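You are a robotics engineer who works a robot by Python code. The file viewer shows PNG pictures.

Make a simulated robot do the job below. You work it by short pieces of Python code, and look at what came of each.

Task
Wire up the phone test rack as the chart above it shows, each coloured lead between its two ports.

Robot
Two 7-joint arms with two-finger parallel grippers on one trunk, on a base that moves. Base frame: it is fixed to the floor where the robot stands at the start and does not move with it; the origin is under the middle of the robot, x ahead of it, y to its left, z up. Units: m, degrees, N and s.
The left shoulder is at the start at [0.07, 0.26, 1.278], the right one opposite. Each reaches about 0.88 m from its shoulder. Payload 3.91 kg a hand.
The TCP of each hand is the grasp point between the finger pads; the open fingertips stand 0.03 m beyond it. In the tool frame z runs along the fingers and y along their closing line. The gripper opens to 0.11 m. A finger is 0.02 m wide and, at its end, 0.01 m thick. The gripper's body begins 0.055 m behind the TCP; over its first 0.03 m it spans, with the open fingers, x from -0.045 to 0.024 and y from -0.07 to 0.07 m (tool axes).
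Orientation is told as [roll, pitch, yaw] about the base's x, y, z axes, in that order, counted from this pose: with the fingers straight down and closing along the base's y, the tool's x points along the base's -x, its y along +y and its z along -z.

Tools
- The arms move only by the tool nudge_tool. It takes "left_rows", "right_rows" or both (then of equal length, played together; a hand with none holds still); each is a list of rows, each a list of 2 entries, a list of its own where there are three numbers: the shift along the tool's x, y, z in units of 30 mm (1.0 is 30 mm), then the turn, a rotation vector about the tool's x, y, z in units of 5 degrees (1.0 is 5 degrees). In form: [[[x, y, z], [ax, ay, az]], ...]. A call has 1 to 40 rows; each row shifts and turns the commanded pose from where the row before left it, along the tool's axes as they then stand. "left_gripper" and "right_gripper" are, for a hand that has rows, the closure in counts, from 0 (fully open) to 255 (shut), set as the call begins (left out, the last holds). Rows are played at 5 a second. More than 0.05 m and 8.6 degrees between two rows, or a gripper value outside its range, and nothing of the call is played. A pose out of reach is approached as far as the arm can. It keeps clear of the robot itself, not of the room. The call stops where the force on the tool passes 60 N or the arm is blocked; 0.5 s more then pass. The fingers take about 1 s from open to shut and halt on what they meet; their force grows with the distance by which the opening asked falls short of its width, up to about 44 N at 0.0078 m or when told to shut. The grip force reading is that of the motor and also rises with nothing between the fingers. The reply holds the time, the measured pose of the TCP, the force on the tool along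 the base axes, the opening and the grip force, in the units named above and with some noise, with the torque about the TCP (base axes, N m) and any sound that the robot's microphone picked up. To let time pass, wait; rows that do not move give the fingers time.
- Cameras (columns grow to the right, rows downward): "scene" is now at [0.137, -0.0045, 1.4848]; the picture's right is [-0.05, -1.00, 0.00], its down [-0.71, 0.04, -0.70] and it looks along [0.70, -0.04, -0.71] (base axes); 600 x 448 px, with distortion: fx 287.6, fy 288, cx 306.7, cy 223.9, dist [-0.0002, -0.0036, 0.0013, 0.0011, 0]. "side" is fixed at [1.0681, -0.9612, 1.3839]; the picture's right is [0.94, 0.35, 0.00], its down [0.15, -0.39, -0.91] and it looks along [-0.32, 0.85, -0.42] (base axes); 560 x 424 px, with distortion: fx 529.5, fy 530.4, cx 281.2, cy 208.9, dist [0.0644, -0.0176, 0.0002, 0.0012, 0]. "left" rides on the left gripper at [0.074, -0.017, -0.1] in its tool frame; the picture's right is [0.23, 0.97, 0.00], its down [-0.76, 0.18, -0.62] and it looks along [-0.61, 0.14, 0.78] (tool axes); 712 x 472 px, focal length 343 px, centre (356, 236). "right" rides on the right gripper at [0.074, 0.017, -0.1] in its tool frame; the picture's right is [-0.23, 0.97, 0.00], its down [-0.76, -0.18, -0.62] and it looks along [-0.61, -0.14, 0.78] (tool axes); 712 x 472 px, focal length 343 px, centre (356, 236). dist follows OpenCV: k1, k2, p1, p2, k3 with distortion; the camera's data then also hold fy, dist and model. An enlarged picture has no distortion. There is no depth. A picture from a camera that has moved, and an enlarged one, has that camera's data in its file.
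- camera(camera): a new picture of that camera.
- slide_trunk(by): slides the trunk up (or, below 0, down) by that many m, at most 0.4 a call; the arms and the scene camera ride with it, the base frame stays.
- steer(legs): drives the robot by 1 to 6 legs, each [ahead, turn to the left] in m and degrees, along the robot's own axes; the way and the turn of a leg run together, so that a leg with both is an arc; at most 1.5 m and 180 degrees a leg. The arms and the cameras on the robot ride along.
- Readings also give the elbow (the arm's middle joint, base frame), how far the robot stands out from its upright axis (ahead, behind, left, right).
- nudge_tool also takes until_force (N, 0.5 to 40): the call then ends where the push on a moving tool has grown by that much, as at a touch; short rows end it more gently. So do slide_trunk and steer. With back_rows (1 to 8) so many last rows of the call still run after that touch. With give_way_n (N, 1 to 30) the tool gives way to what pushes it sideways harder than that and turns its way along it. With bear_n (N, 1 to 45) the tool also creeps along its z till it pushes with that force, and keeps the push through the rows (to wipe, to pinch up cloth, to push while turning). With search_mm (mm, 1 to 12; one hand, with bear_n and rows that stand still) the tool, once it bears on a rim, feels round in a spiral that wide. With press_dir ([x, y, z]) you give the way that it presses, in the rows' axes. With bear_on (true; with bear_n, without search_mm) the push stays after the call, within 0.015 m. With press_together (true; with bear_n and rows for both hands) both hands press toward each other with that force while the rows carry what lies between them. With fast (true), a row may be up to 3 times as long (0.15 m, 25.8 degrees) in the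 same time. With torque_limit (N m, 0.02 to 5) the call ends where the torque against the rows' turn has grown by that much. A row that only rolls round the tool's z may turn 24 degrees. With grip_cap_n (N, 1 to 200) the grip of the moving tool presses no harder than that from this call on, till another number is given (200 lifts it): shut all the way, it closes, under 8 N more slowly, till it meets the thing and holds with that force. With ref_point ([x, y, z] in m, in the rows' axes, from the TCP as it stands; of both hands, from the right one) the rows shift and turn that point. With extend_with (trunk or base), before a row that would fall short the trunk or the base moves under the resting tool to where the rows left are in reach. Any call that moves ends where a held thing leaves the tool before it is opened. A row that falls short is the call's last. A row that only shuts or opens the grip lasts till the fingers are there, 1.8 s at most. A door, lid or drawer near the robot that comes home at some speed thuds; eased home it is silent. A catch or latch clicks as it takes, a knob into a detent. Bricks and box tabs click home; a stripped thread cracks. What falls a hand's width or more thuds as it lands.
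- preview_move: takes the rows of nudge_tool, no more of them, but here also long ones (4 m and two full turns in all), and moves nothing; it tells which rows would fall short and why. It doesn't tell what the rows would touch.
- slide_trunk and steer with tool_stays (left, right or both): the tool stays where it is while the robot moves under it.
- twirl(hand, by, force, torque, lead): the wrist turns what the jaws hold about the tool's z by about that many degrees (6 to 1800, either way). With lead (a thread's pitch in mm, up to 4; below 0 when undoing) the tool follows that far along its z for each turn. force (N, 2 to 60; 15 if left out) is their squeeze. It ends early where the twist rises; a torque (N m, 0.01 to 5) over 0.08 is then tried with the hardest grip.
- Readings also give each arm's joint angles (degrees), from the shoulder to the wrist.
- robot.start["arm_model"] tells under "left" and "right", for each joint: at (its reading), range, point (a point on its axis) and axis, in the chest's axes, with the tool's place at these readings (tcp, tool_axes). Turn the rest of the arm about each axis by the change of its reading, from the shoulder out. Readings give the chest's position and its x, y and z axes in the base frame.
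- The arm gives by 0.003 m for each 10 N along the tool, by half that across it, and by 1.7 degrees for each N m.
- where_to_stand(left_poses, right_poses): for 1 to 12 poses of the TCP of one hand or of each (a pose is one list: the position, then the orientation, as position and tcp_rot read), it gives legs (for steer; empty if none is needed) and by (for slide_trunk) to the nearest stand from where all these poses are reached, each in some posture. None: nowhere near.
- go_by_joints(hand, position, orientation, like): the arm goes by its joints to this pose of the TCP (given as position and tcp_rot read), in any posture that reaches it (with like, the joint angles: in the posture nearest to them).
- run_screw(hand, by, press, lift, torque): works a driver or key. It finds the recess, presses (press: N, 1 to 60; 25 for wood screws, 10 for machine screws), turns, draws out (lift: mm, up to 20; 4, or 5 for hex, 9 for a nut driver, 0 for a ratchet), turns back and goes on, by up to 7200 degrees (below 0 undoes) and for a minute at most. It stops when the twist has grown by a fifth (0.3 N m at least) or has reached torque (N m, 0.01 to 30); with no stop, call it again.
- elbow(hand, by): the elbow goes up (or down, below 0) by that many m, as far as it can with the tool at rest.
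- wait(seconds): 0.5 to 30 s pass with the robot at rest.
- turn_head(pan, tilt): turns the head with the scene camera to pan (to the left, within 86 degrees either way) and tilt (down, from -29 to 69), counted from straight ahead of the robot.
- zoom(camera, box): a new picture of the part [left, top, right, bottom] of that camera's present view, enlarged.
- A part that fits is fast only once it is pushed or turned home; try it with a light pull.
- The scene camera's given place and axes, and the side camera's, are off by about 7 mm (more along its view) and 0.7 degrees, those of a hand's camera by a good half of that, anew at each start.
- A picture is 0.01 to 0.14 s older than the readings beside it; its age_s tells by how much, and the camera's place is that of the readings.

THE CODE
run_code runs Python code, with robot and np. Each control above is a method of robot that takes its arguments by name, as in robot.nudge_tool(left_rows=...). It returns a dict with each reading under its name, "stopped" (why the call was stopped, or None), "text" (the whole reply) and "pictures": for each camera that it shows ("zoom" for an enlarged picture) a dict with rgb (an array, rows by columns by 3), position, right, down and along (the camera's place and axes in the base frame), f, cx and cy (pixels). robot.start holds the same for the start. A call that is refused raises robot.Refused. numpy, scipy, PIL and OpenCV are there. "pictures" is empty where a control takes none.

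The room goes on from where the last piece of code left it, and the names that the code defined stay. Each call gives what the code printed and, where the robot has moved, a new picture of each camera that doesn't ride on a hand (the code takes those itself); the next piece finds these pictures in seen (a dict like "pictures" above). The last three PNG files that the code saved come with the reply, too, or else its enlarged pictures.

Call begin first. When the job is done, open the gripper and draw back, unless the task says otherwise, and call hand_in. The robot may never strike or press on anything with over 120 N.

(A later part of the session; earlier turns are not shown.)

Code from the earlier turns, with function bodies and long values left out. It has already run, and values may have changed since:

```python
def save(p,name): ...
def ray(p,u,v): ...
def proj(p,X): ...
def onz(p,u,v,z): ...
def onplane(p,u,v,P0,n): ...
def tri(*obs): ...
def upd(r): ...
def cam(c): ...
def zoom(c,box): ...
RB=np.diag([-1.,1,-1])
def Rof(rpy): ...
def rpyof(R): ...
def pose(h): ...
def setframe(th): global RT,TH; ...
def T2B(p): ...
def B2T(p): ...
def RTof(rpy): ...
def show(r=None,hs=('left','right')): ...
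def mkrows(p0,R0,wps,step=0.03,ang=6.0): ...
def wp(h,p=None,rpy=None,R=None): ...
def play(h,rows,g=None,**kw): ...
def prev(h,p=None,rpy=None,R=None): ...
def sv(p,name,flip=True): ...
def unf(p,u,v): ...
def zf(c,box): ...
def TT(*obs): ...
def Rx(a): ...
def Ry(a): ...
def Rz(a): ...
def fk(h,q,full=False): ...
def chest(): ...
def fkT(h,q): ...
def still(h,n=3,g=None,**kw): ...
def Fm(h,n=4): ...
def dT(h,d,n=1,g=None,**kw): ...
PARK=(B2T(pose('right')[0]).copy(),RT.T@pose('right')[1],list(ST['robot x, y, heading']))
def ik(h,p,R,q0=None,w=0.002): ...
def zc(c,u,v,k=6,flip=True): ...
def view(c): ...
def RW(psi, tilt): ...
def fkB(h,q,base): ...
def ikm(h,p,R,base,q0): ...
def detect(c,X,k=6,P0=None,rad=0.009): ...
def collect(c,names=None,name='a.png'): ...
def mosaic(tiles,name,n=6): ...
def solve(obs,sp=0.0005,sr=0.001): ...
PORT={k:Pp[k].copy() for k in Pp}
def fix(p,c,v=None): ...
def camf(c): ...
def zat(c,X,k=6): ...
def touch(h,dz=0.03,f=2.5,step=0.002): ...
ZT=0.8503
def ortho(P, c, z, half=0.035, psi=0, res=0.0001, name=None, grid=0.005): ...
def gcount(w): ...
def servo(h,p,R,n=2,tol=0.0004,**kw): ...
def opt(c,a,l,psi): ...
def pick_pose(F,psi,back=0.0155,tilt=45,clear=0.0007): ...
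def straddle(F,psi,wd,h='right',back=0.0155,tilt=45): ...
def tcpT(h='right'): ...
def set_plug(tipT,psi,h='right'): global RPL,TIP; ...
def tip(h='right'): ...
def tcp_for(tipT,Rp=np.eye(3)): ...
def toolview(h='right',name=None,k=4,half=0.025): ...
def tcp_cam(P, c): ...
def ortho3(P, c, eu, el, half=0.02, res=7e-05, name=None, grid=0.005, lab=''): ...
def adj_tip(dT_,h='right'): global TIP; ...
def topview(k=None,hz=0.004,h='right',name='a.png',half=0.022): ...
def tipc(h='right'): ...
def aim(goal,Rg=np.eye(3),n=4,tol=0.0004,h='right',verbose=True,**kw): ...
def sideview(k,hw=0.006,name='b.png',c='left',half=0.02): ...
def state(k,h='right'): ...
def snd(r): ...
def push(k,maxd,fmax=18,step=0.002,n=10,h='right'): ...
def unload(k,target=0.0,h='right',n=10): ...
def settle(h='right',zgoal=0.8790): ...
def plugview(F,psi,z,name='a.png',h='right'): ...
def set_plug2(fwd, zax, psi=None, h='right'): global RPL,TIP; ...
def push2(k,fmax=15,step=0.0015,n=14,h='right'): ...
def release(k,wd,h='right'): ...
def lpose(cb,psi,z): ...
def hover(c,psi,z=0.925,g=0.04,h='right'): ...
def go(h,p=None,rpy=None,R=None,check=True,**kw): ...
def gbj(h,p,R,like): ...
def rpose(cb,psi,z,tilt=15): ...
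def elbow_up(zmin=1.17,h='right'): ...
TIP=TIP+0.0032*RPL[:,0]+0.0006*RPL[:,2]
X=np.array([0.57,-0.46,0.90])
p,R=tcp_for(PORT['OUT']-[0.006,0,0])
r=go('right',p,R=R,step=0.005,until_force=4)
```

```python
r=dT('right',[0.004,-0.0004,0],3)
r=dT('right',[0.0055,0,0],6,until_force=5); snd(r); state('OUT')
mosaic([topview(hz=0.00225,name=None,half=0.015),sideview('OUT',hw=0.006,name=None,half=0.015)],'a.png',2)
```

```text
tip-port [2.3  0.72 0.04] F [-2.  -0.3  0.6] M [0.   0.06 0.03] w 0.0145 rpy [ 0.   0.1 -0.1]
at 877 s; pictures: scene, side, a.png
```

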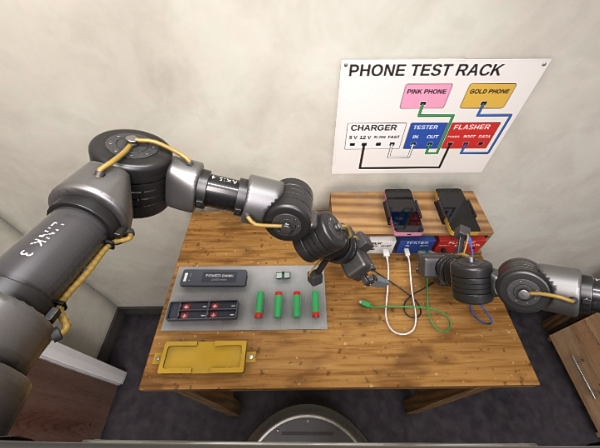

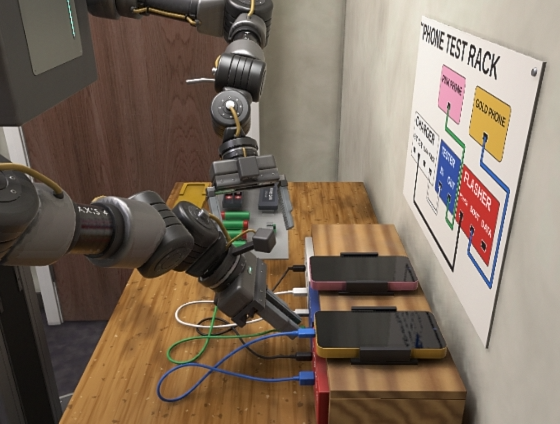

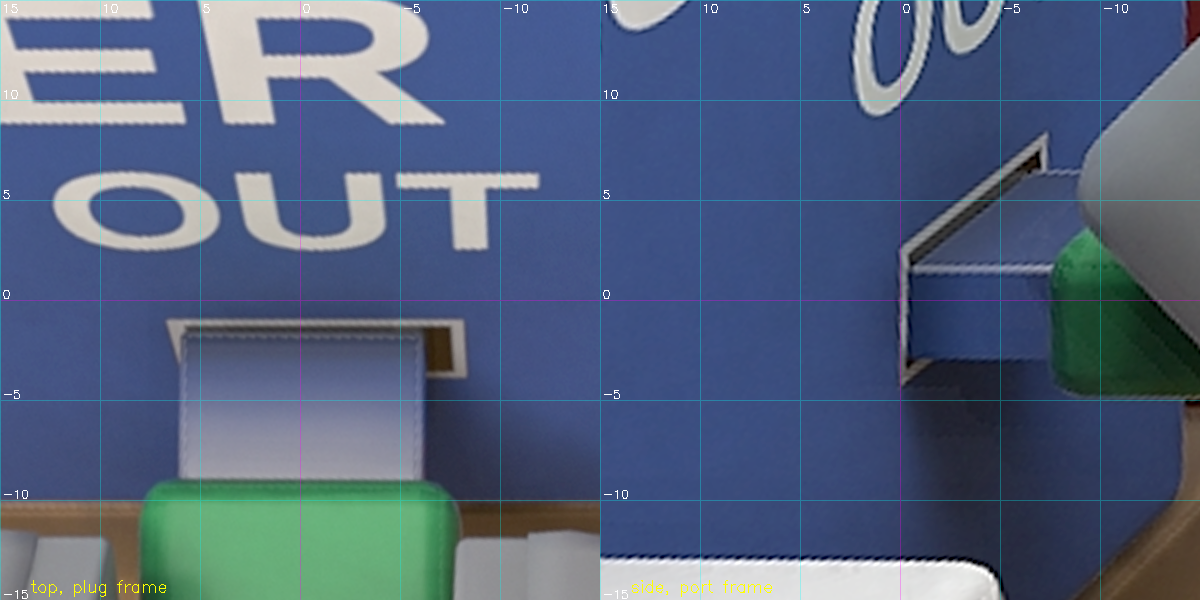

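```python
dT('right',[0,-0.0005,0])
ok=push2('OUT',fmax=15,n=12); print(ok)
mosaic([topview(hz=0.00225,name=None,half=0.015),sideview('OUT',hw=0.008,name=None,half=0.015)],'a.png',2)
if ok:
    release('OUT',0.024); elbow_up()
    sv(zat('left',PORT['OUT']-[0.012,0,0],4),'b.png'); sv(zat('right',PORT['OUT']-[0.012,0,0],3),'c.png',False)
```

```text
tip-port [2.42 0.74 0.02] F [-2.4 -0.1  0.1] M [-0.01  0.   -0.02] w 0.0145 rpy [ 0.   0.1 -0.1]
tip-port [ 3.   0.3 -0. ] F [-3.7 -0.1  0.3]
tip-port [ 2.6  0.6 -0.3] F [-5.4 -0.3  0.6]
tip-port [ 3.8 -0.3  1.5] F [-6.8 -1.3  0.8]
tip-port [3.9 1.1 0.6] F [-7.8 -0.2  0.8]
tip-port [ 4.8 -1.8 -0.5] F [-8.9 -0.2  1.2]
tip-port [7.2 0.4 0.1] F [-7.9 -0.1 -1.1]
>> heard: snap
tip-port [8.8 0.4 0.9] F [-7.9 -0.   0.4]
tip-port [10.2  0.7 -0.4] F [-9.3  1.3 -0.6]
tip-port [ 9.4  0.5 -0.4] F [-11.8  -0.5   0.9]
True
left: port seen - model [ 0.      0.6068 -4.9846]
tip-port [ 9.76  0.24 -1.09] F [2.4 0.9 1.1] M [ 0.02 -0.14  0.04] w 0.0145 rpy [ 0.1 -0.2 -0. ]
tip-port [ 9.56  0.08 -1.19] F [-0.6  0.4  0.4] M [0.01 0.02 0.04] w 0.0145 rpy [ 0.1 -0.1  0. ]
right T [ 0.643  -0.6323  0.9429] rpyT [ -0.1  45.4 179.9] F_T [-0.5  0.3 -0.3] w 0.0246 gf 0.0 q [54.3, 59.6, -94.2, 121.0, -10.5, -60.1, -79.2] elb [ 0.38  -0.887  1.206]
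base T [ 0.15   -0.3099] -0.7 chest z 1.3343 t 909.3
at 909 s; pictures: scene, side, a.png, b.png, c.png
```

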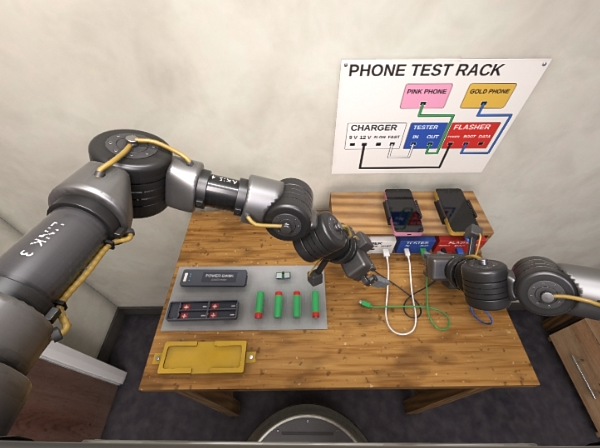

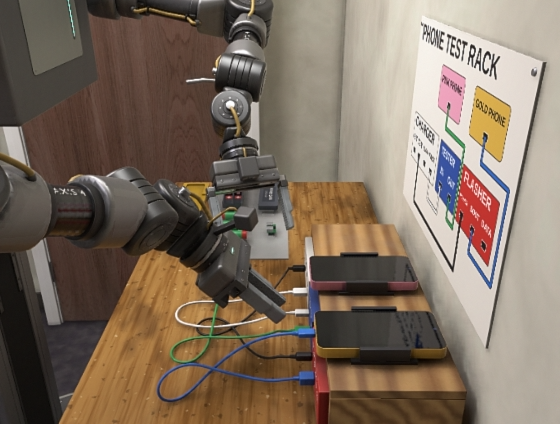

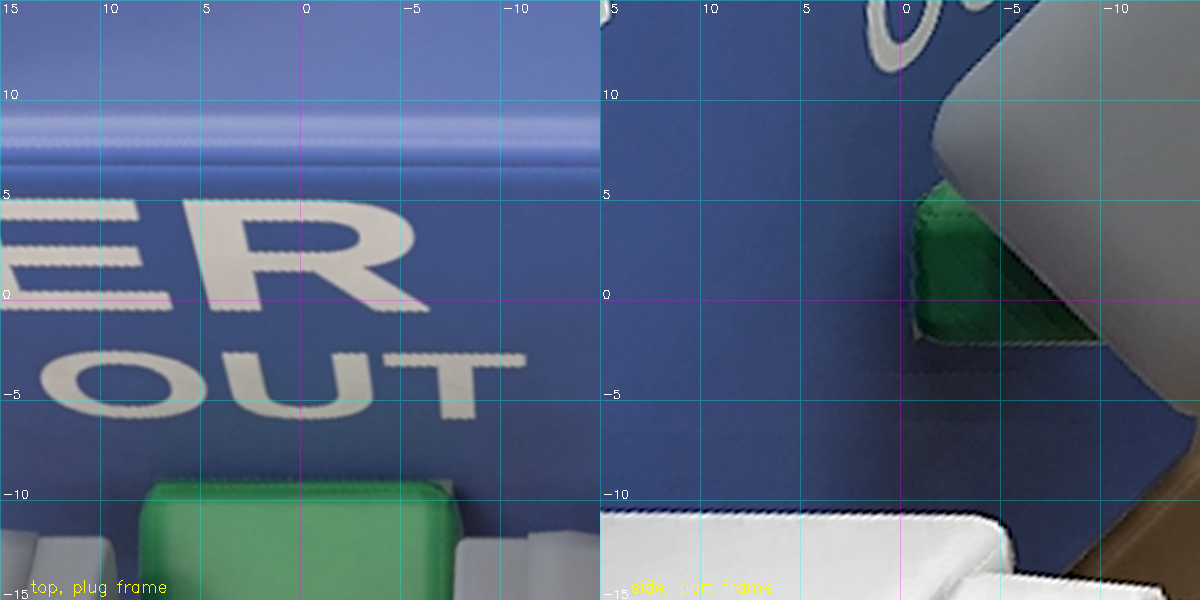

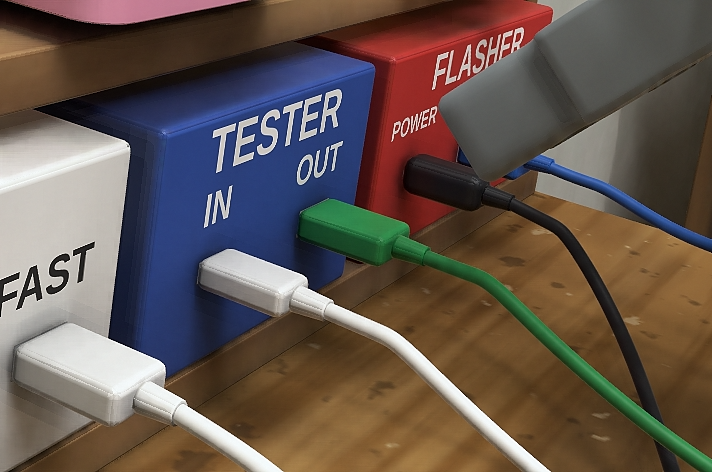

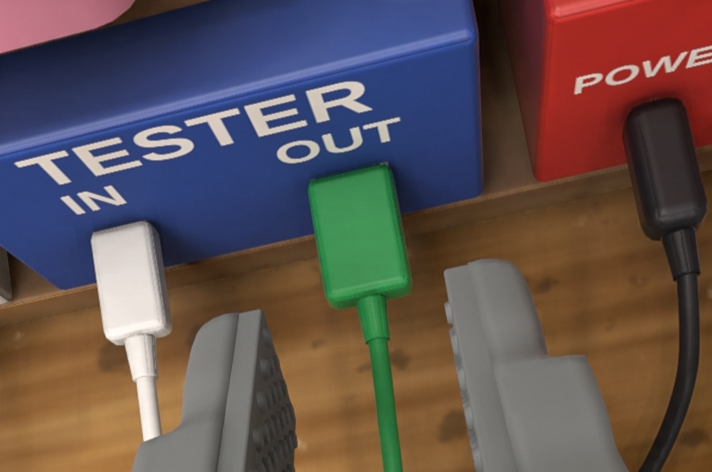

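```python
r=go('left',[0.60,-0.22,1.07],[0,-30,-72])
r=go('right',[0.59,-0.58,1.0],R=RW(40,45)); elbow_up()
S=cam('scene'); c=B2T(onz(S,362,302.5,0.856))[:2]; print(c)
hover(c,60); plugview(c,60,0.857); sv(cam('right'),'b.png',False)
```

```text
left T [ 0.6013 -0.2204  1.0708] rpyT [ -0.3 -30.  -72.1] F_T [ 0.9  0.1 -0.1] w 0.1096 gf 0.0 q [98.0, 34.0, -110.1, 125.2, -44.3, -11.8, 104.3] elb [0.55  0.131 1.37 ]
base T [ 0.15   -0.3099] -0.7 chest z 1.3357 t 911.7
right T [ 0.588  -0.5795  0.9983] rpyT [   0.4   45.  -139.7] F_T [-0.   0.5  0.7] w 0.0246 gf 0.1 q [64.5, 68.9, -96.4, 130.7, -20.5, -30.3, -98.6] elb [ 0.35  -0.916  1.254]
base T [ 0.15   -0.3099] -0.7 chest z 1.3304 t 913.6
[ 0.5567 -0.4525]
right T [ 0.5394 -0.4817  0.9229] rpyT [   0.    45.  -120.2] F_T [ 0.2 -0.4  0.4] w 0.0398 gf 0.0 q [52.7, 55.5, -98.2, 124.3, -14.1, -27.1, -118.8] elb [ 0.395 -0.871  1.184]
base T [ 0.15   -0.3099] -0.7 chest z 1.3335 t 916.7
at 917 s; pictures: scene, side, a.png, b.png
```

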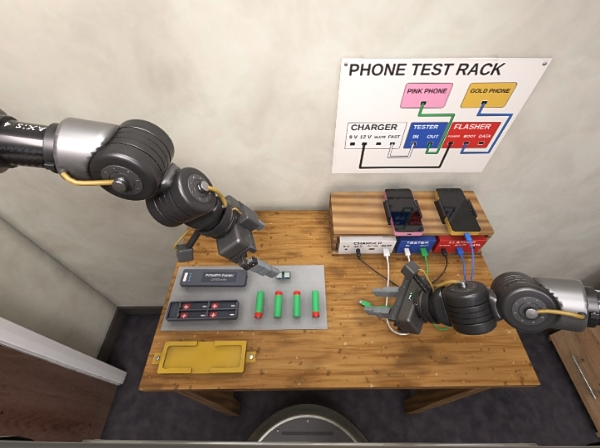

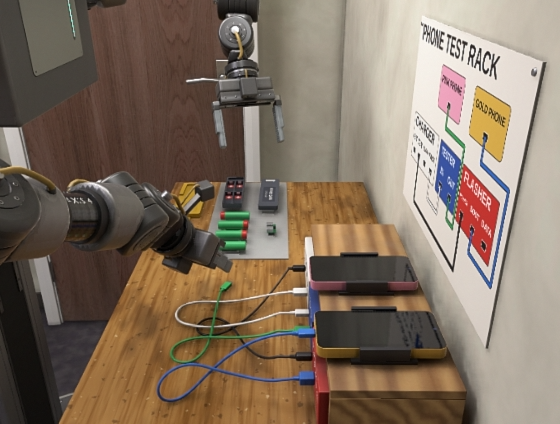

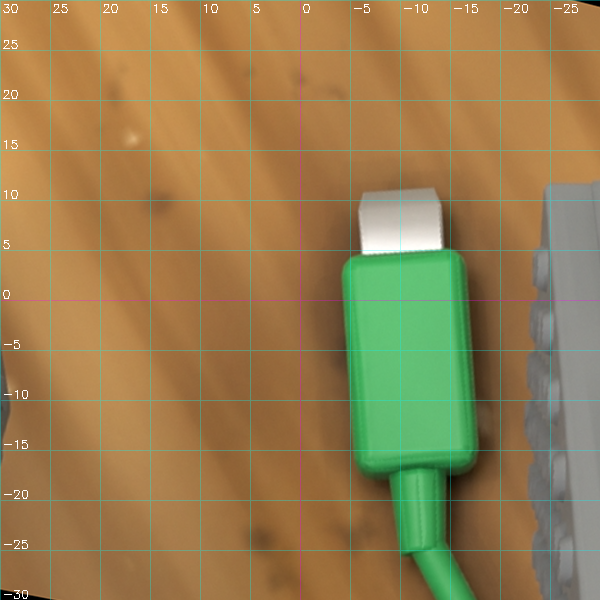

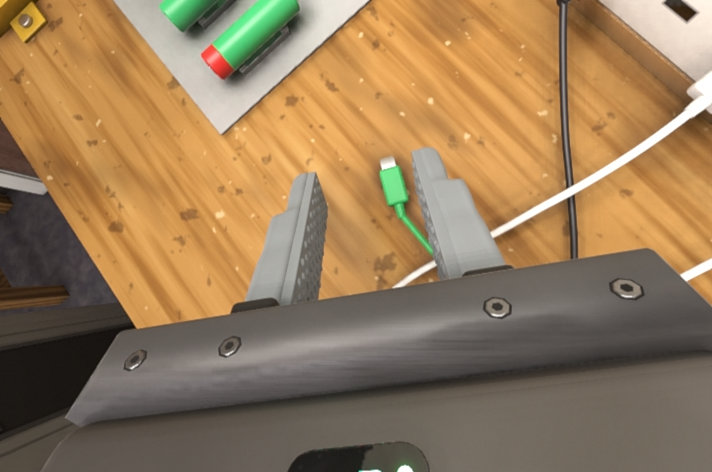

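```python
F=opt(c,4.8,-10.2,60); psi=63.5
p,R=straddle(F,psi,0.024,back=0.0160); settle(zgoal=0.8780); plugview(F,psi,0.857)
r=still('right',5,g=255); show(r,['right'])
set_plug2(0.0238,ZT+0.0033); topview(hz=0.0013,name='b.png');
```

```text
right T [ 0.5549 -0.4812  0.8791] rpyT [  -0.4   45.  -116.6] F_T [ 0.4  0.1 -0.5] w 0.0248 gf 0.2 q [51.4, 52.0, -100.3, 114.3, -11.7, -18.8, -124.1] elb [ 0.403 -0.853  1.167]
base T [ 0.15   -0.3099] -0.7 chest z 1.3331 t 923.2
aim [ 0.5544 -0.4804  0.8793]
settled [ 0.5538 -0.481   0.878 ] [-1.32 -0.13  1.64]
right T [ 0.5539 -0.4813  0.878 ] rpyT [  -0.3   45.2 -116.5] F_T [0.8 0.8 0.1] w 0.0113 gf 43.3 q [51.4, 51.9, -100.2, 114.1, -11.6, -18.7, -124.2] elb [ 0.401 -0.856  1.168]
base T [ 0.15   -0.3099] -0.7 chest z 1.3331 t 926.7
TIP [ 9.3742  1.5    44.3016] corner z 0.8499318625092481 psi 63.532900507122555
at 927 s; pictures: scene, side, a.png, b.png
```

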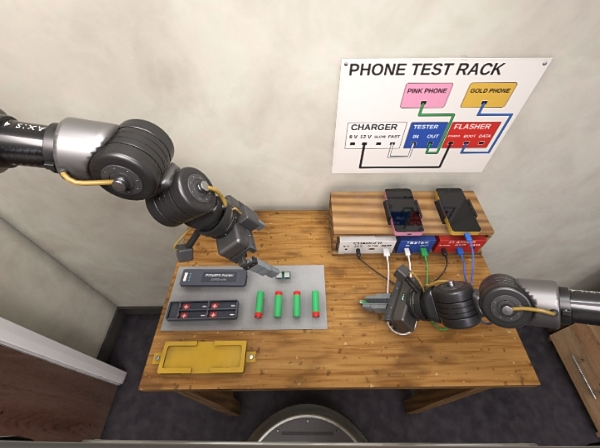

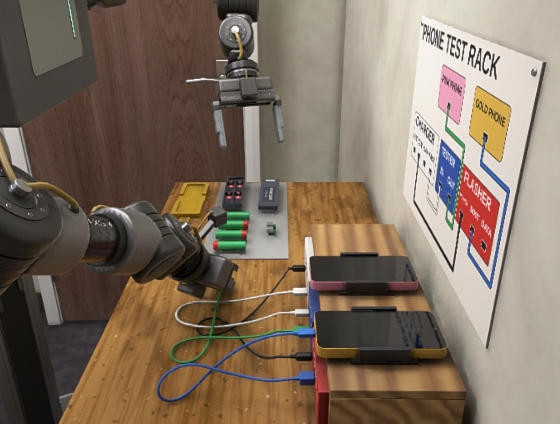

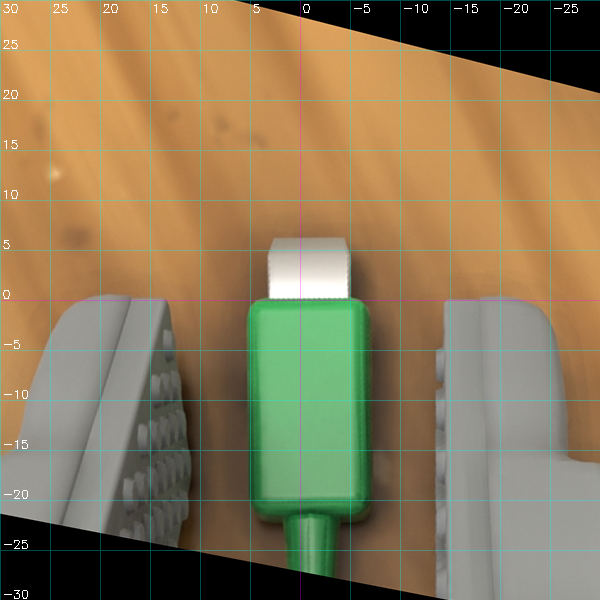

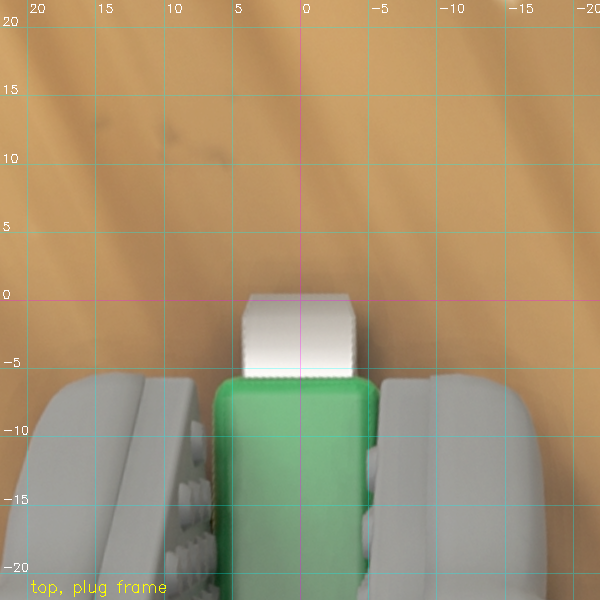

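```python
TIP=TIP+0.0004*RPL[:,0]
p,R=tcpT(); r=go('right',p+[0.01,-0.01,0.07],R=R,step=0.008)
r=go('right',[0.60,-0.56,0.985],R=RW(30,45),step=0.01,ang=4); elbow_up(1.22)
p,R=tcp_for(PORT['PINK']-[0.03,0,-0.005]); r=go('right',p,R=R,step=0.01,ang=4); elbow_up(1.2)
r=go('left',[0.615,-0.39,1.02],[0,-42,-70])
p,R=tcp_for(PORT['PINK']-[0.006,0,0]); r=go('right',p,R=R,step=0.005,until_force=4); still('right',3)
mosaic([topview('PINK',hz=0.0013,name=None,half=0.015),sideview('PINK',hw=0.0042,name=None,half=0.015)],'a.png',2); sv(cam('left'),'b.png')
```

```text
right T [ 0.5639 -0.4897  0.9479] rpyT [  -0.4   45.1 -116.5] F_T [ 0.1 -0.1  0.1] w 0.0113 gf 43.8 q [59.4, 56.4, -97.3, 122.7, -21.0, -19.7, -115.1] elb [ 0.406 -0.872  1.212]
base T [ 0.15   -0.3099] -0.7 chest z 1.3331 t 928.9
right T [ 0.5997 -0.5603  0.9856] rpyT [   0.4   44.8 -149.9] F_T [0.8 0.  0.9] w 0.0113 gf 44.3 q [60.7, 62.4, -95.5, 130.7, -18.8, -44.5, -91.5] elb [ 0.381 -0.894  1.234]
base T [ 0.15   -0.3099] -0.7 chest z 1.3317 t 931.2
right T [ 0.6383 -0.576   0.9834] rpyT [ -0.5  45.4 179.5] F_T [ 0.2  0.3 -0.6] w 0.0113 gf 44.2 q [70.2, 47.6, -99.1, 127.3, -54.4, -67.7, -31.3] elb [ 0.466 -0.834  1.238]
base T [ 0.15   -0.3099] -0.7 chest z 1.3328 t 933.4
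left T [ 0.6129 -0.3886  1.0194] rpyT [  0.1 -41.9 -70. ] F_T [-0.1 -1.2  0.3] w 0.1096 gf 0.0 q [83.7, 14.0, -107.0, 109.6, -32.5, -26.1, 101.4] elb [0.591 0.004 1.284]
base T [ 0.15   -0.3099] -0.7 chest z 1.3354 t 935.1
right T [ 0.6636 -0.5754  0.9775] rpyT [ -0.5  45.3 179.4] F_T [ 0.1 -0.4 -1. ] w 0.0113 gf 44.0 q [69.6, 47.7, -98.6, 122.4, -45.8, -64.7, -41.0] elb [ 0.465 -0.835  1.234]
base T [ 0.15   -0.3099] -0.7 chest z 1.3354 t 936.6
port seen - model [ 0.      0.2048 -2.4262]
tip-port [-6.5468  1.0998  0.3233] plug rpy [ 0.19 -0.04 -0.29]
left: port seen - model [ 0.     -1.3325 -1.4102]
at 937 s; pictures: scene, side, a.png, b.png
```

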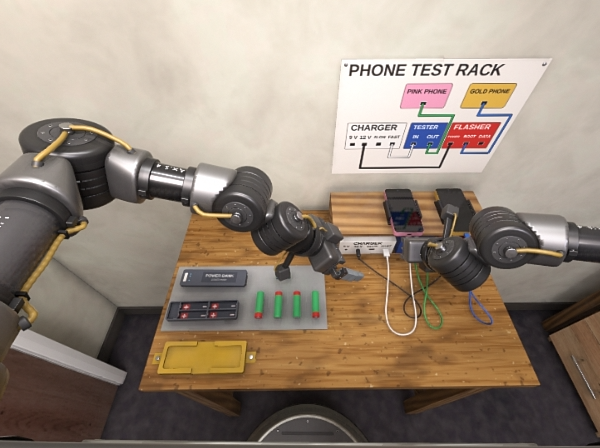

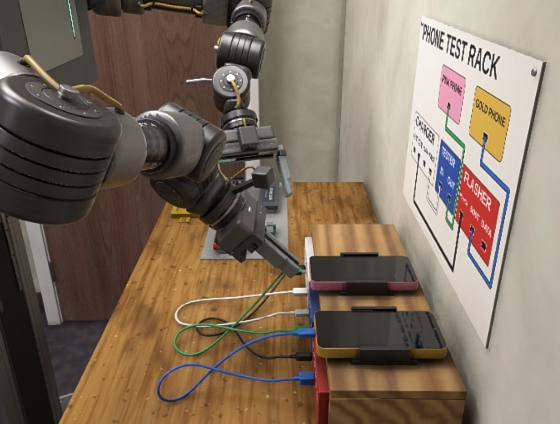

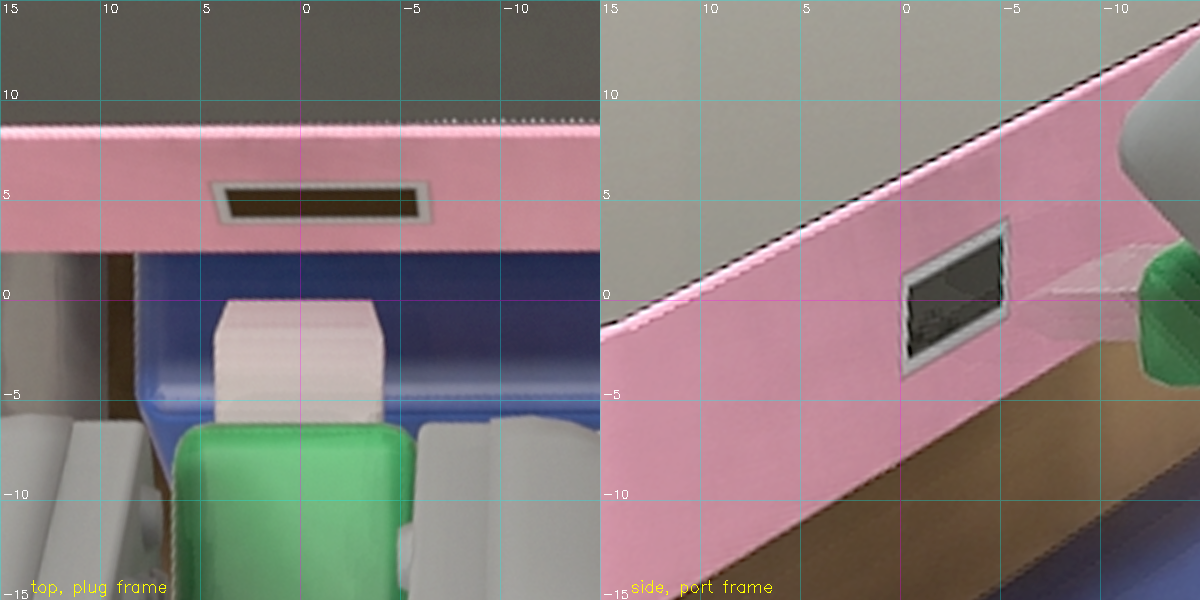

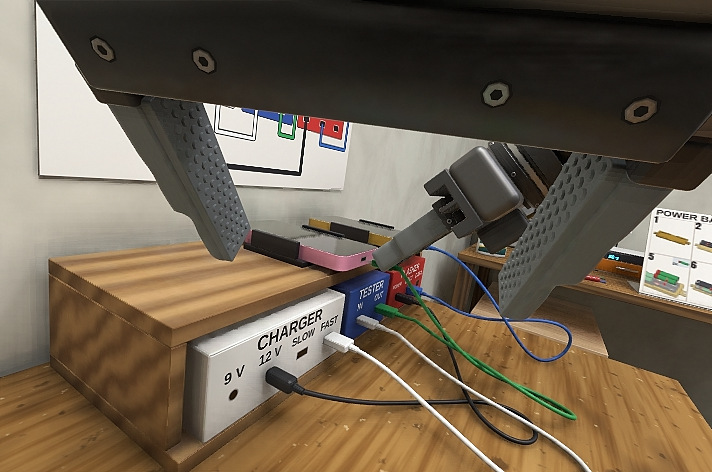

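```python
r=dT('right',[0.0035,-0.0009,-0.0005],3); still('right',2)
mosaic([topview(hz=0.0013,name=None,half=0.015),sideview('PINK',hw=0.0042,name=None,half=0.015)],'a.png',2)
```

```text
left: port seen - model [ 0.     -0.8393 -1.0882]
at 939 s; pictures: scene, side, a.png
```

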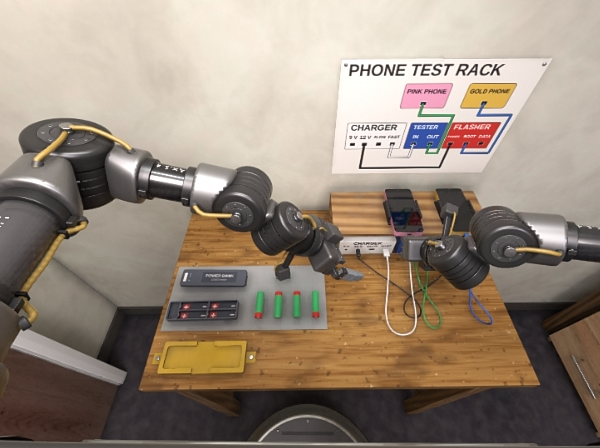

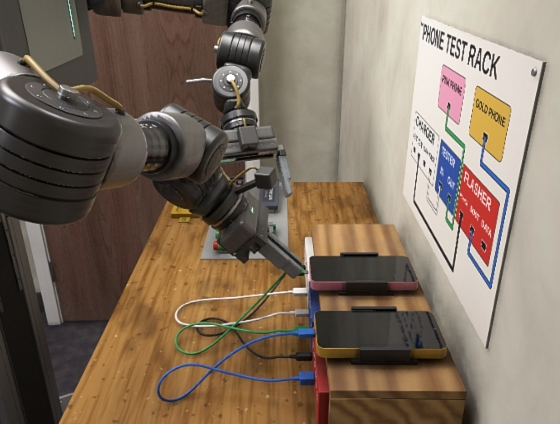

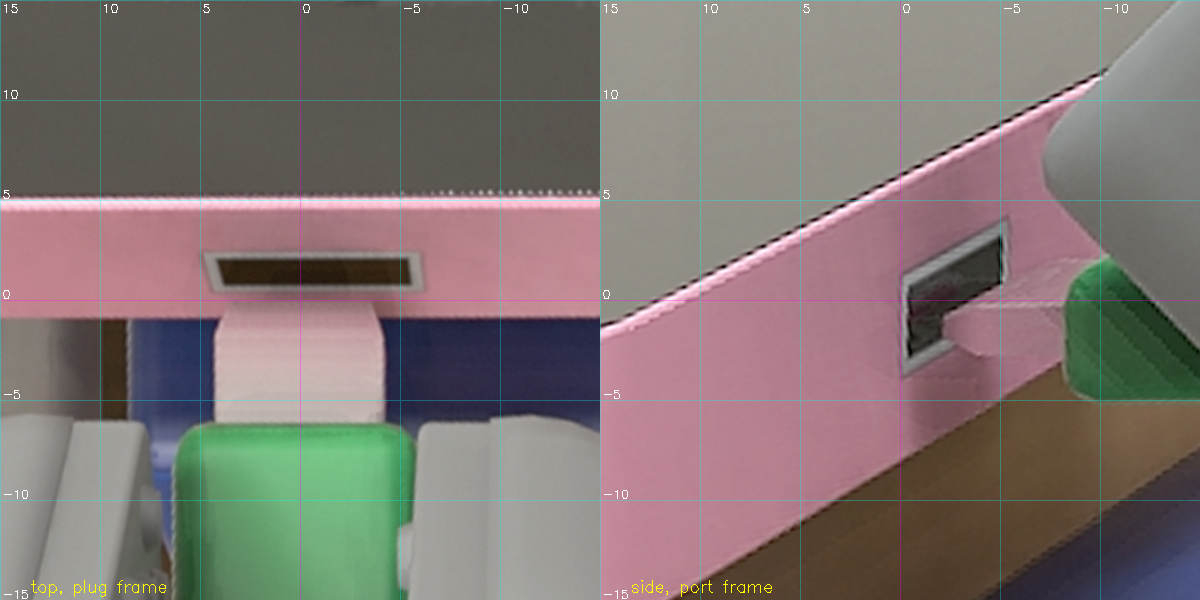

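```python
r=dT('right',[0.0042,-0.0006,0.0001],4,until_force=5); snd(r)
mosaic([topview(hz=0.0013,name=None,half=0.015),sideview('PINK',hw=0.0042,name=None,half=0.015)],'a.png',2)
ok=push2('PINK',fmax=15,n=10); print(ok)
if ok:
    release('PINK',0.022); elbow_up()
    sv(zat('left',PORT['PINK']-[0.012,0,0],4),'b.png'); sv(zat('right',PORT['PINK']-[0.012,0,0],3),'c.png',False)
```

```text
tip-port [ 0.04 -0.83 -0.15] F [-2.8  0.2  0.3] M [-0.05  0.06  0.02] w 0.0113 rpy [ 0.1  0.  -0.2]
tip-port [0.2 0.6 0.9] F [-5.   0.6  0.1]
tip-port [ 1.5 -1.   1. ] F [-6.9  0.2  0.6]
tip-port [ 2.4 -0.2  0.1] F [-8.3 -0.3  1.2]
tip-port [3.2 0.2 0.9] F [-10.    0.7   1. ]
>> heard: snap
tip-port [ 5.6 -0.9  0.3] F [-7.9  0.9 -1.5]
tip-port [ 5.6 -0.5 -0.2] F [-10.1  -0.9   1.7]
True
tip-port [ 6.15 -0.36  0.25] F [ 2.6 -0.1  0.9] M [-0.01 -0.09  0.02] w 0.0113 rpy [ 0.1 -0.2 -0.2]
tip-port [ 5.22 -0.65 -0.01] F [-0.8  0.5  0.4] M [ 0.01 -0.    0.06] w 0.0113 rpy [ 0.2 -0.1 -0.2]
right T [ 0.6437 -0.5775  1.0106] rpyT [ -0.7  45.4 179.6] F_T [ 1.  -1.1  0.6] w 0.0225 gf 0.0 q [75.3, 45.6, -98.7, 129.4, -67.9, -64.5, -17.4] elb [ 0.485 -0.826  1.26 ]
base T [ 0.15   -0.3099] -0.7 chest z 1.3353 t 964.2
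at 964 s; pictures: scene, side, a.png, b.png, c.png
```

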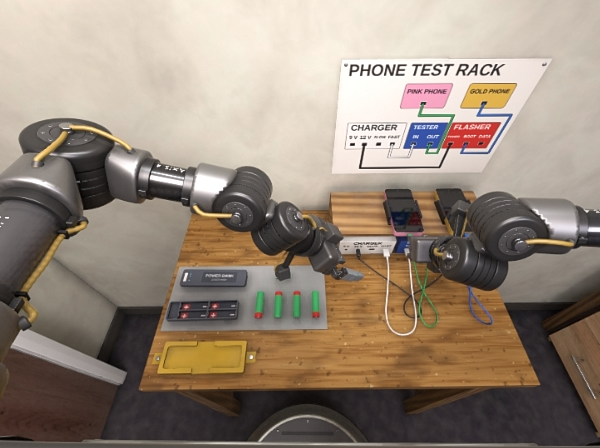

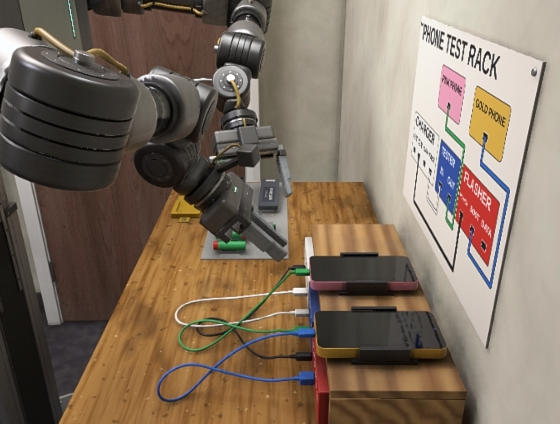

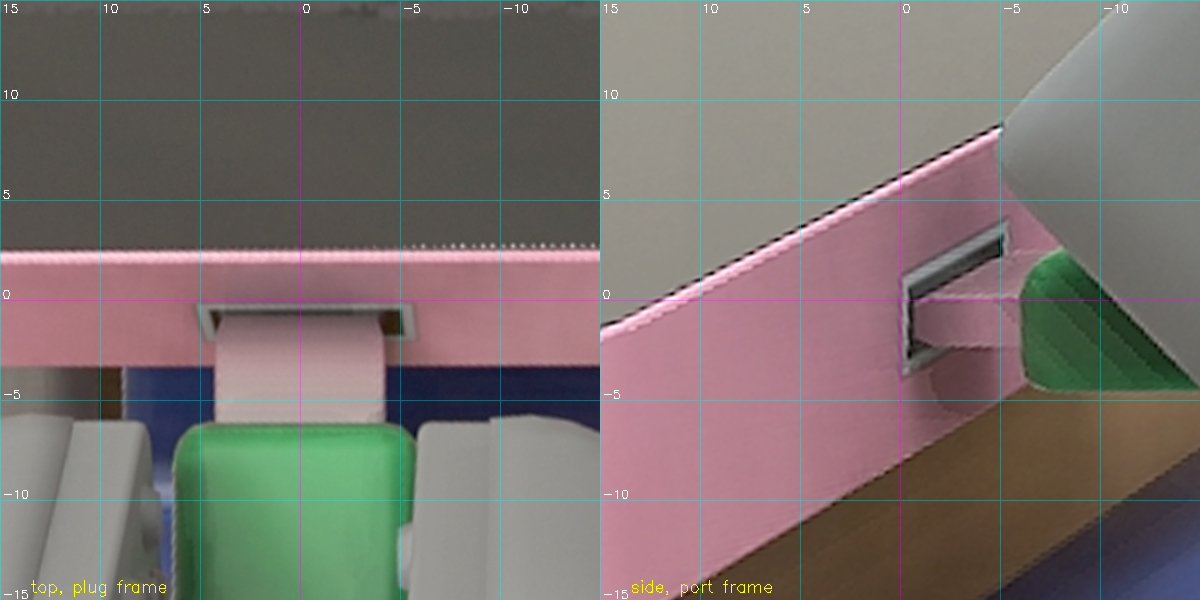

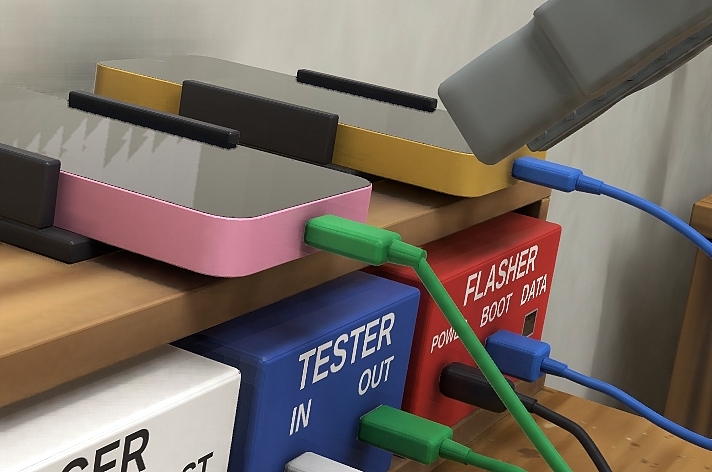

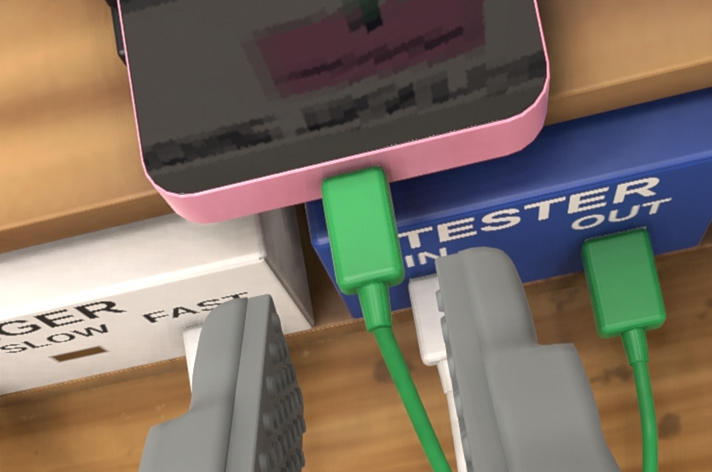

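```python
r=go('left',[0.58,-0.15,1.17],[0,-10,-60])
r=go('right',[0.60,-0.64,1.12],R=RW(40,25))
r=go('right',[0.57,-0.68,1.17],[0,0,-100])
save(zoom('scene',[320,215,510,357]),'a.png'); save(zoom('side',[130,240,374,424]),'b.png')
r=upd(robot.slide_trunk(by=0.07))
r=upd(robot.steer(legs=[[-0.11,0],[0,-89.3]])); show(r)
```

```text
left T [ 0.5805 -0.1515  1.1709] rpyT [  0.3 -10.1 -60.2] F_T [-0.2 -0.5  0.3] w 0.1096 gf 0.1 q [119.5, 31.6, -108.4, 129.9, -64.2, 11.0, 129.6] elb [0.52  0.117 1.491]
base T [ 0.15   -0.3099] -0.7 chest z 1.3333 t 966.8
right T [ 0.6004 -0.6393  1.1206] rpyT [  -0.1   25.2 -139.7] F_T [ 0.1  0.8 -0.3] w 0.0225 gf 0.1 q [93.4, 66.3, -86.8, 130.0, -70.7, -4.6, -67.4] elb [ 0.387 -0.908  1.345]
base T [ 0.15   -0.3099] -0.7 chest z 1.3333 t 968.8
right T [ 0.5683 -0.6792  1.1709] rpyT [  -0.1   -0.3 -100.4] F_T [ 0.  -0.2  0.4] w 0.0225 gf 0.0 q [127.4, 52.6, -121.2, 124.3, -77.8, 17.8, -103.2] elb [ 0.416 -0.858  1.475]
base T [ 0.15   -0.3099] -0.7 chest z 1.3333 t 970.9
left T [ 0.2043 -0.7419  1.2407] rpyT [   0.3  -10.2 -149.3] F_T [0.9 0.1 0.2] w 0.1096 gf 0.0 q [119.3, 31.7, -108.2, 129.9, -64.4, 10.9, 129.6] elb [ 0.472 -0.678  1.56 ]
right T [-0.3241 -0.7379  1.2402] rpyT [ -0.1  -0.2 170.5] F_T [-0.6 -1.3  0.7] w 0.0225 gf 0.1 q [127.4, 52.6, -121.1, 124.2, -77.9, 17.9, -103.1] elb [-0.509 -0.587  1.543]
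base T [ 0.0374 -0.3105] -90.0 chest z 1.4026 t 977.5
at 977 s; pictures: scene, side, a.png, b.png
```

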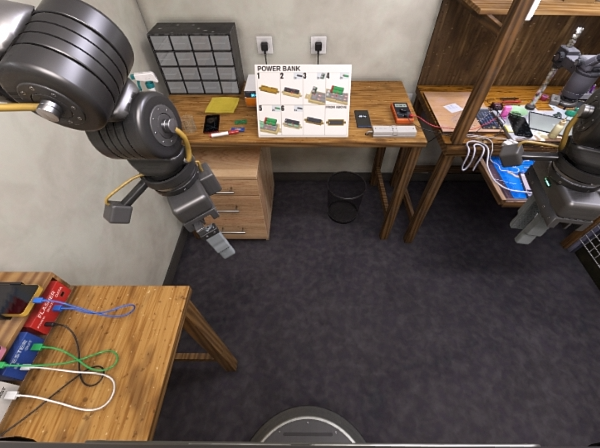

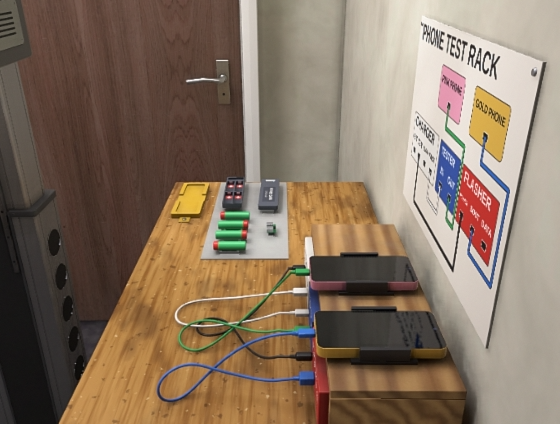

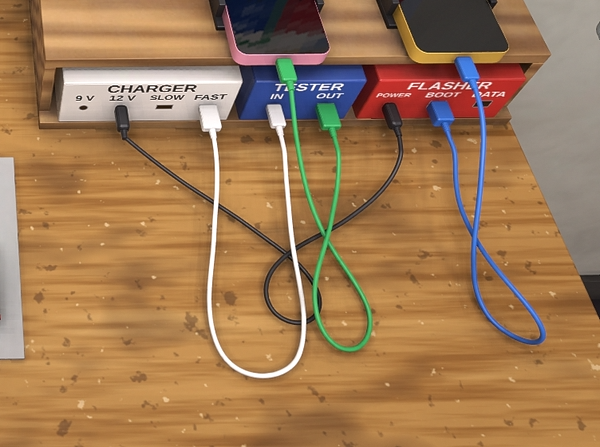

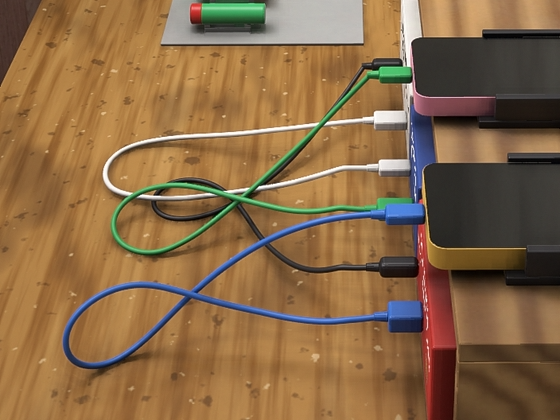

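```python
r=go('right',[-0.11,-0.72,1.25],R=Rz(-90)@Ry(15)@Rz(-90)@RB,g=100)
r=go('left',[0.32,-0.72,1.25],[0,0,-135])
r=upd(robot.steer(legs=[[0,2.6],[0.96,0],[0,-2.7]])); show(r)
r=upd(robot.turn_head(pan=0,tilt=50))
```

```text
right T [-0.112  -0.7214  1.2481] rpyT [-15.1  -0.1 180. ] F_T [ 0.   0.3 -0.6] w 0.0661 gf 0.0 q [120.6, 21.1, -112.8, 116.8, -66.2, 35.5, -85.2] elb [-0.331 -0.701  1.581]
base T [ 0.0374 -0.3105] -89.9 chest z 1.402 t 979.7
left T [ 0.3204 -0.7175  1.2508] rpyT [   0.     0.  -135.1] F_T [ 0.4 -0.   0.1] w 0.1096 gf 0.0 q [127.7, 42.7, -117.4, 132.1, -71.5, 19.6, 130.9] elb [ 0.534 -0.621  1.573]
base T [ 0.0374 -0.3105] -89.9 chest z 1.4028 t 981.1
left T [ 0.378  -1.6825  1.251 ] rpyT [   0.     0.1 -134.2] F_T [ 0.1 -0.   0.1] w 0.1096 gf 0.0 q [127.7, 42.7, -117.3, 132.1, -71.6, 19.6, 130.9] elb [ 0.591 -1.586  1.57 ]
right T [-0.0526 -1.6932  1.2482] rpyT [ -15.2   -0.3 -179.2] F_T [-0.1  0.6 -0.4] w 0.0661 gf 0.0 q [120.7, 21.1, -112.8, 116.8, -66.3, 35.6, -85.2] elb [-0.271 -1.67   1.576]
base T [ 0.0892 -1.2742] -89.0 chest z 1.4031 t 987.7
at 989 s; pictures: scene, side
```

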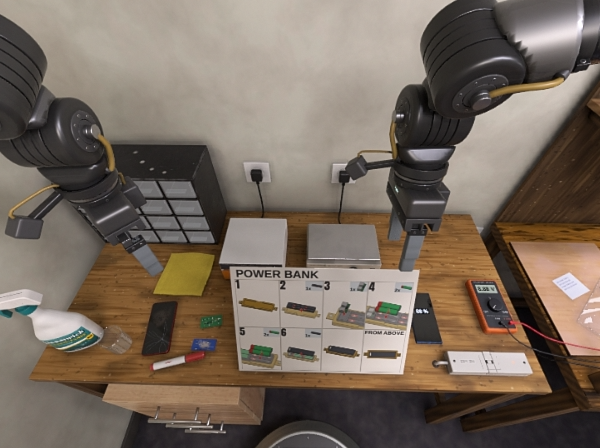

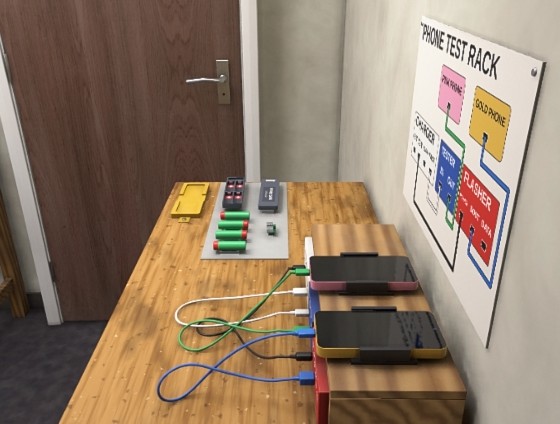

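```python
pk,Rk,_=PARK; upk=-Rk[:,2]
r=go('right',pk+0.075*upk+[0,0,0.03],R=Rk,step=0.02)
r=go('right',pk+0.07*upk,R=Rk,step=0.01)
r=go('right',pk,R=Rk,step=0.008,until_force=3,g=150); still('right',2)
sv(cam('right'),'a.png',False)
```

```text
right T [ 0.0638 -1.771   1.1387] rpyT [-29.9   0.2 180. ] F_T [ 1.  -0.8 -0.4] w 0.0661 gf 0.1 q [103.9, -6.1, -127.3, 69.8, -65.6, 54.9, -105.8] elb [-0.096 -1.72   1.476]
base T [ 0.0892 -1.2742] -89.0 chest z 1.402 t 990.9
right T [ 0.0648 -1.7731  1.1038] rpyT [-29.8  -0.3 179.9] F_T [0.5 0.4 0.1] w 0.0661 gf 0.1 q [100.1, -7.4, -129.4, 67.1, -63.9, 53.2, -106.0] elb [-0.087 -1.72   1.448]
base T [ 0.0892 -1.2742] -89.0 chest z 1.402 t 992.2
right T [ 0.0603 -1.7337  1.0456] rpyT [-29.8  -0.3 179.9] F_T [-0.  -0.3 -0.9] w 0.0451 gf 0.1 q [93.7, -4.0, -126.1, 74.6, -60.9, 42.1, -100.1] elb [-0.109 -1.727  1.407]
base T [ 0.0892 -1.2742] -89.0 chest z 1.4019 t 995.4
at 996 s; pictures: scene, side, a.png
```

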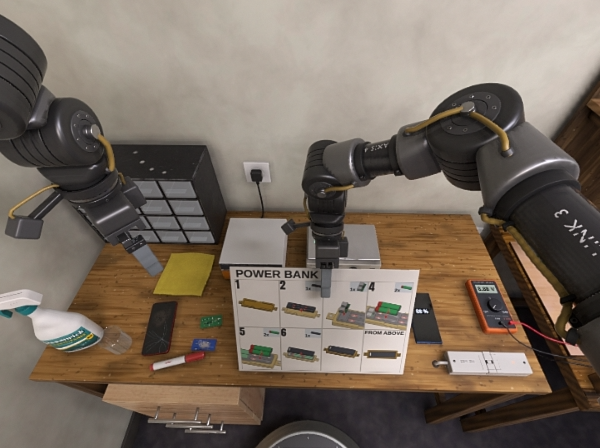

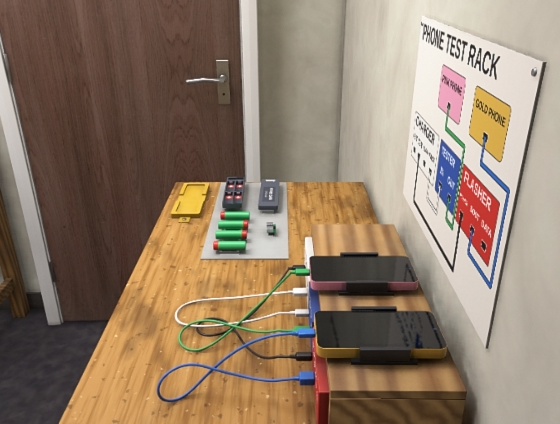

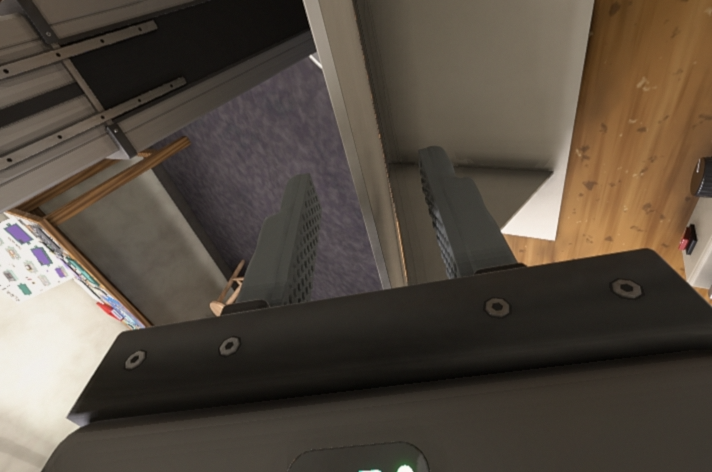

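```python
servo('right',pk,Rk,n=1)
r=still('right',4,g=225); r=still('right',5,g=255,grip_cap_n=36); show(r,['right']); print(Fm('right'))
sv(cam('right'),'a.png',False)
PG2=tcpT()
p,R=tcpT(); r=go('right',p+[0,0.005,0.03],R=R,step=0.004,until_force=8)
r=go('right',p+[-0.02,0.03,0.15],R=R,step=0.01); print(Fm('right'))
sv(cam('right'),'b.png',False)
```

```text
right T [ 0.0638 -1.7344  1.0432] rpyT [ -30.     0.  -179.6] F_T [ 0.  -1.3  0.8] w 0.0026 gf 43.8 q [93.3, -4.6, -126.5, 73.5, -60.7, 42.6, -100.9] elb [-0.107 -1.727  1.404]
base T [ 0.0892 -1.2742] -89.0 chest z 1.402 t 1000.1
(array([-0.2201, -1.1027,  0.02  ]), array([ 0.0421,  0.027 , -0.06  ]))
right T [ 0.0649 -1.729   1.0723] rpyT [ -30.     0.  -179.6] F_T [-0.4  0.7 -2.4] w 0.0026 gf 43.9 q [96.3, -3.1, -123.8, 78.0, -61.9, 42.6, -98.6] elb [-0.117 -1.729  1.424]
base T [ 0.0892 -1.2742] -89.0 chest z 1.402 t 1003.0
right T [ 0.0444 -1.706   1.194 ] rpyT [ -30.     0.  -179.6] F_T [ 0.5 -0.2 -2.1] w 0.0026 gf 43.7 q [108.7, 4.8, -114.2, 93.5, -67.3, 47.2, -91.6] elb [-0.162 -1.718  1.51 ]
base T [ 0.0892 -1.2742] -89.0 chest z 1.4019 t 1006.1
(array([-0.0223,  0.0831, -2.77  ]), array([-0.1404, -0.0329, -0.02  ]))
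at 1007 s; pictures: scene, side, a.png, b.png
```

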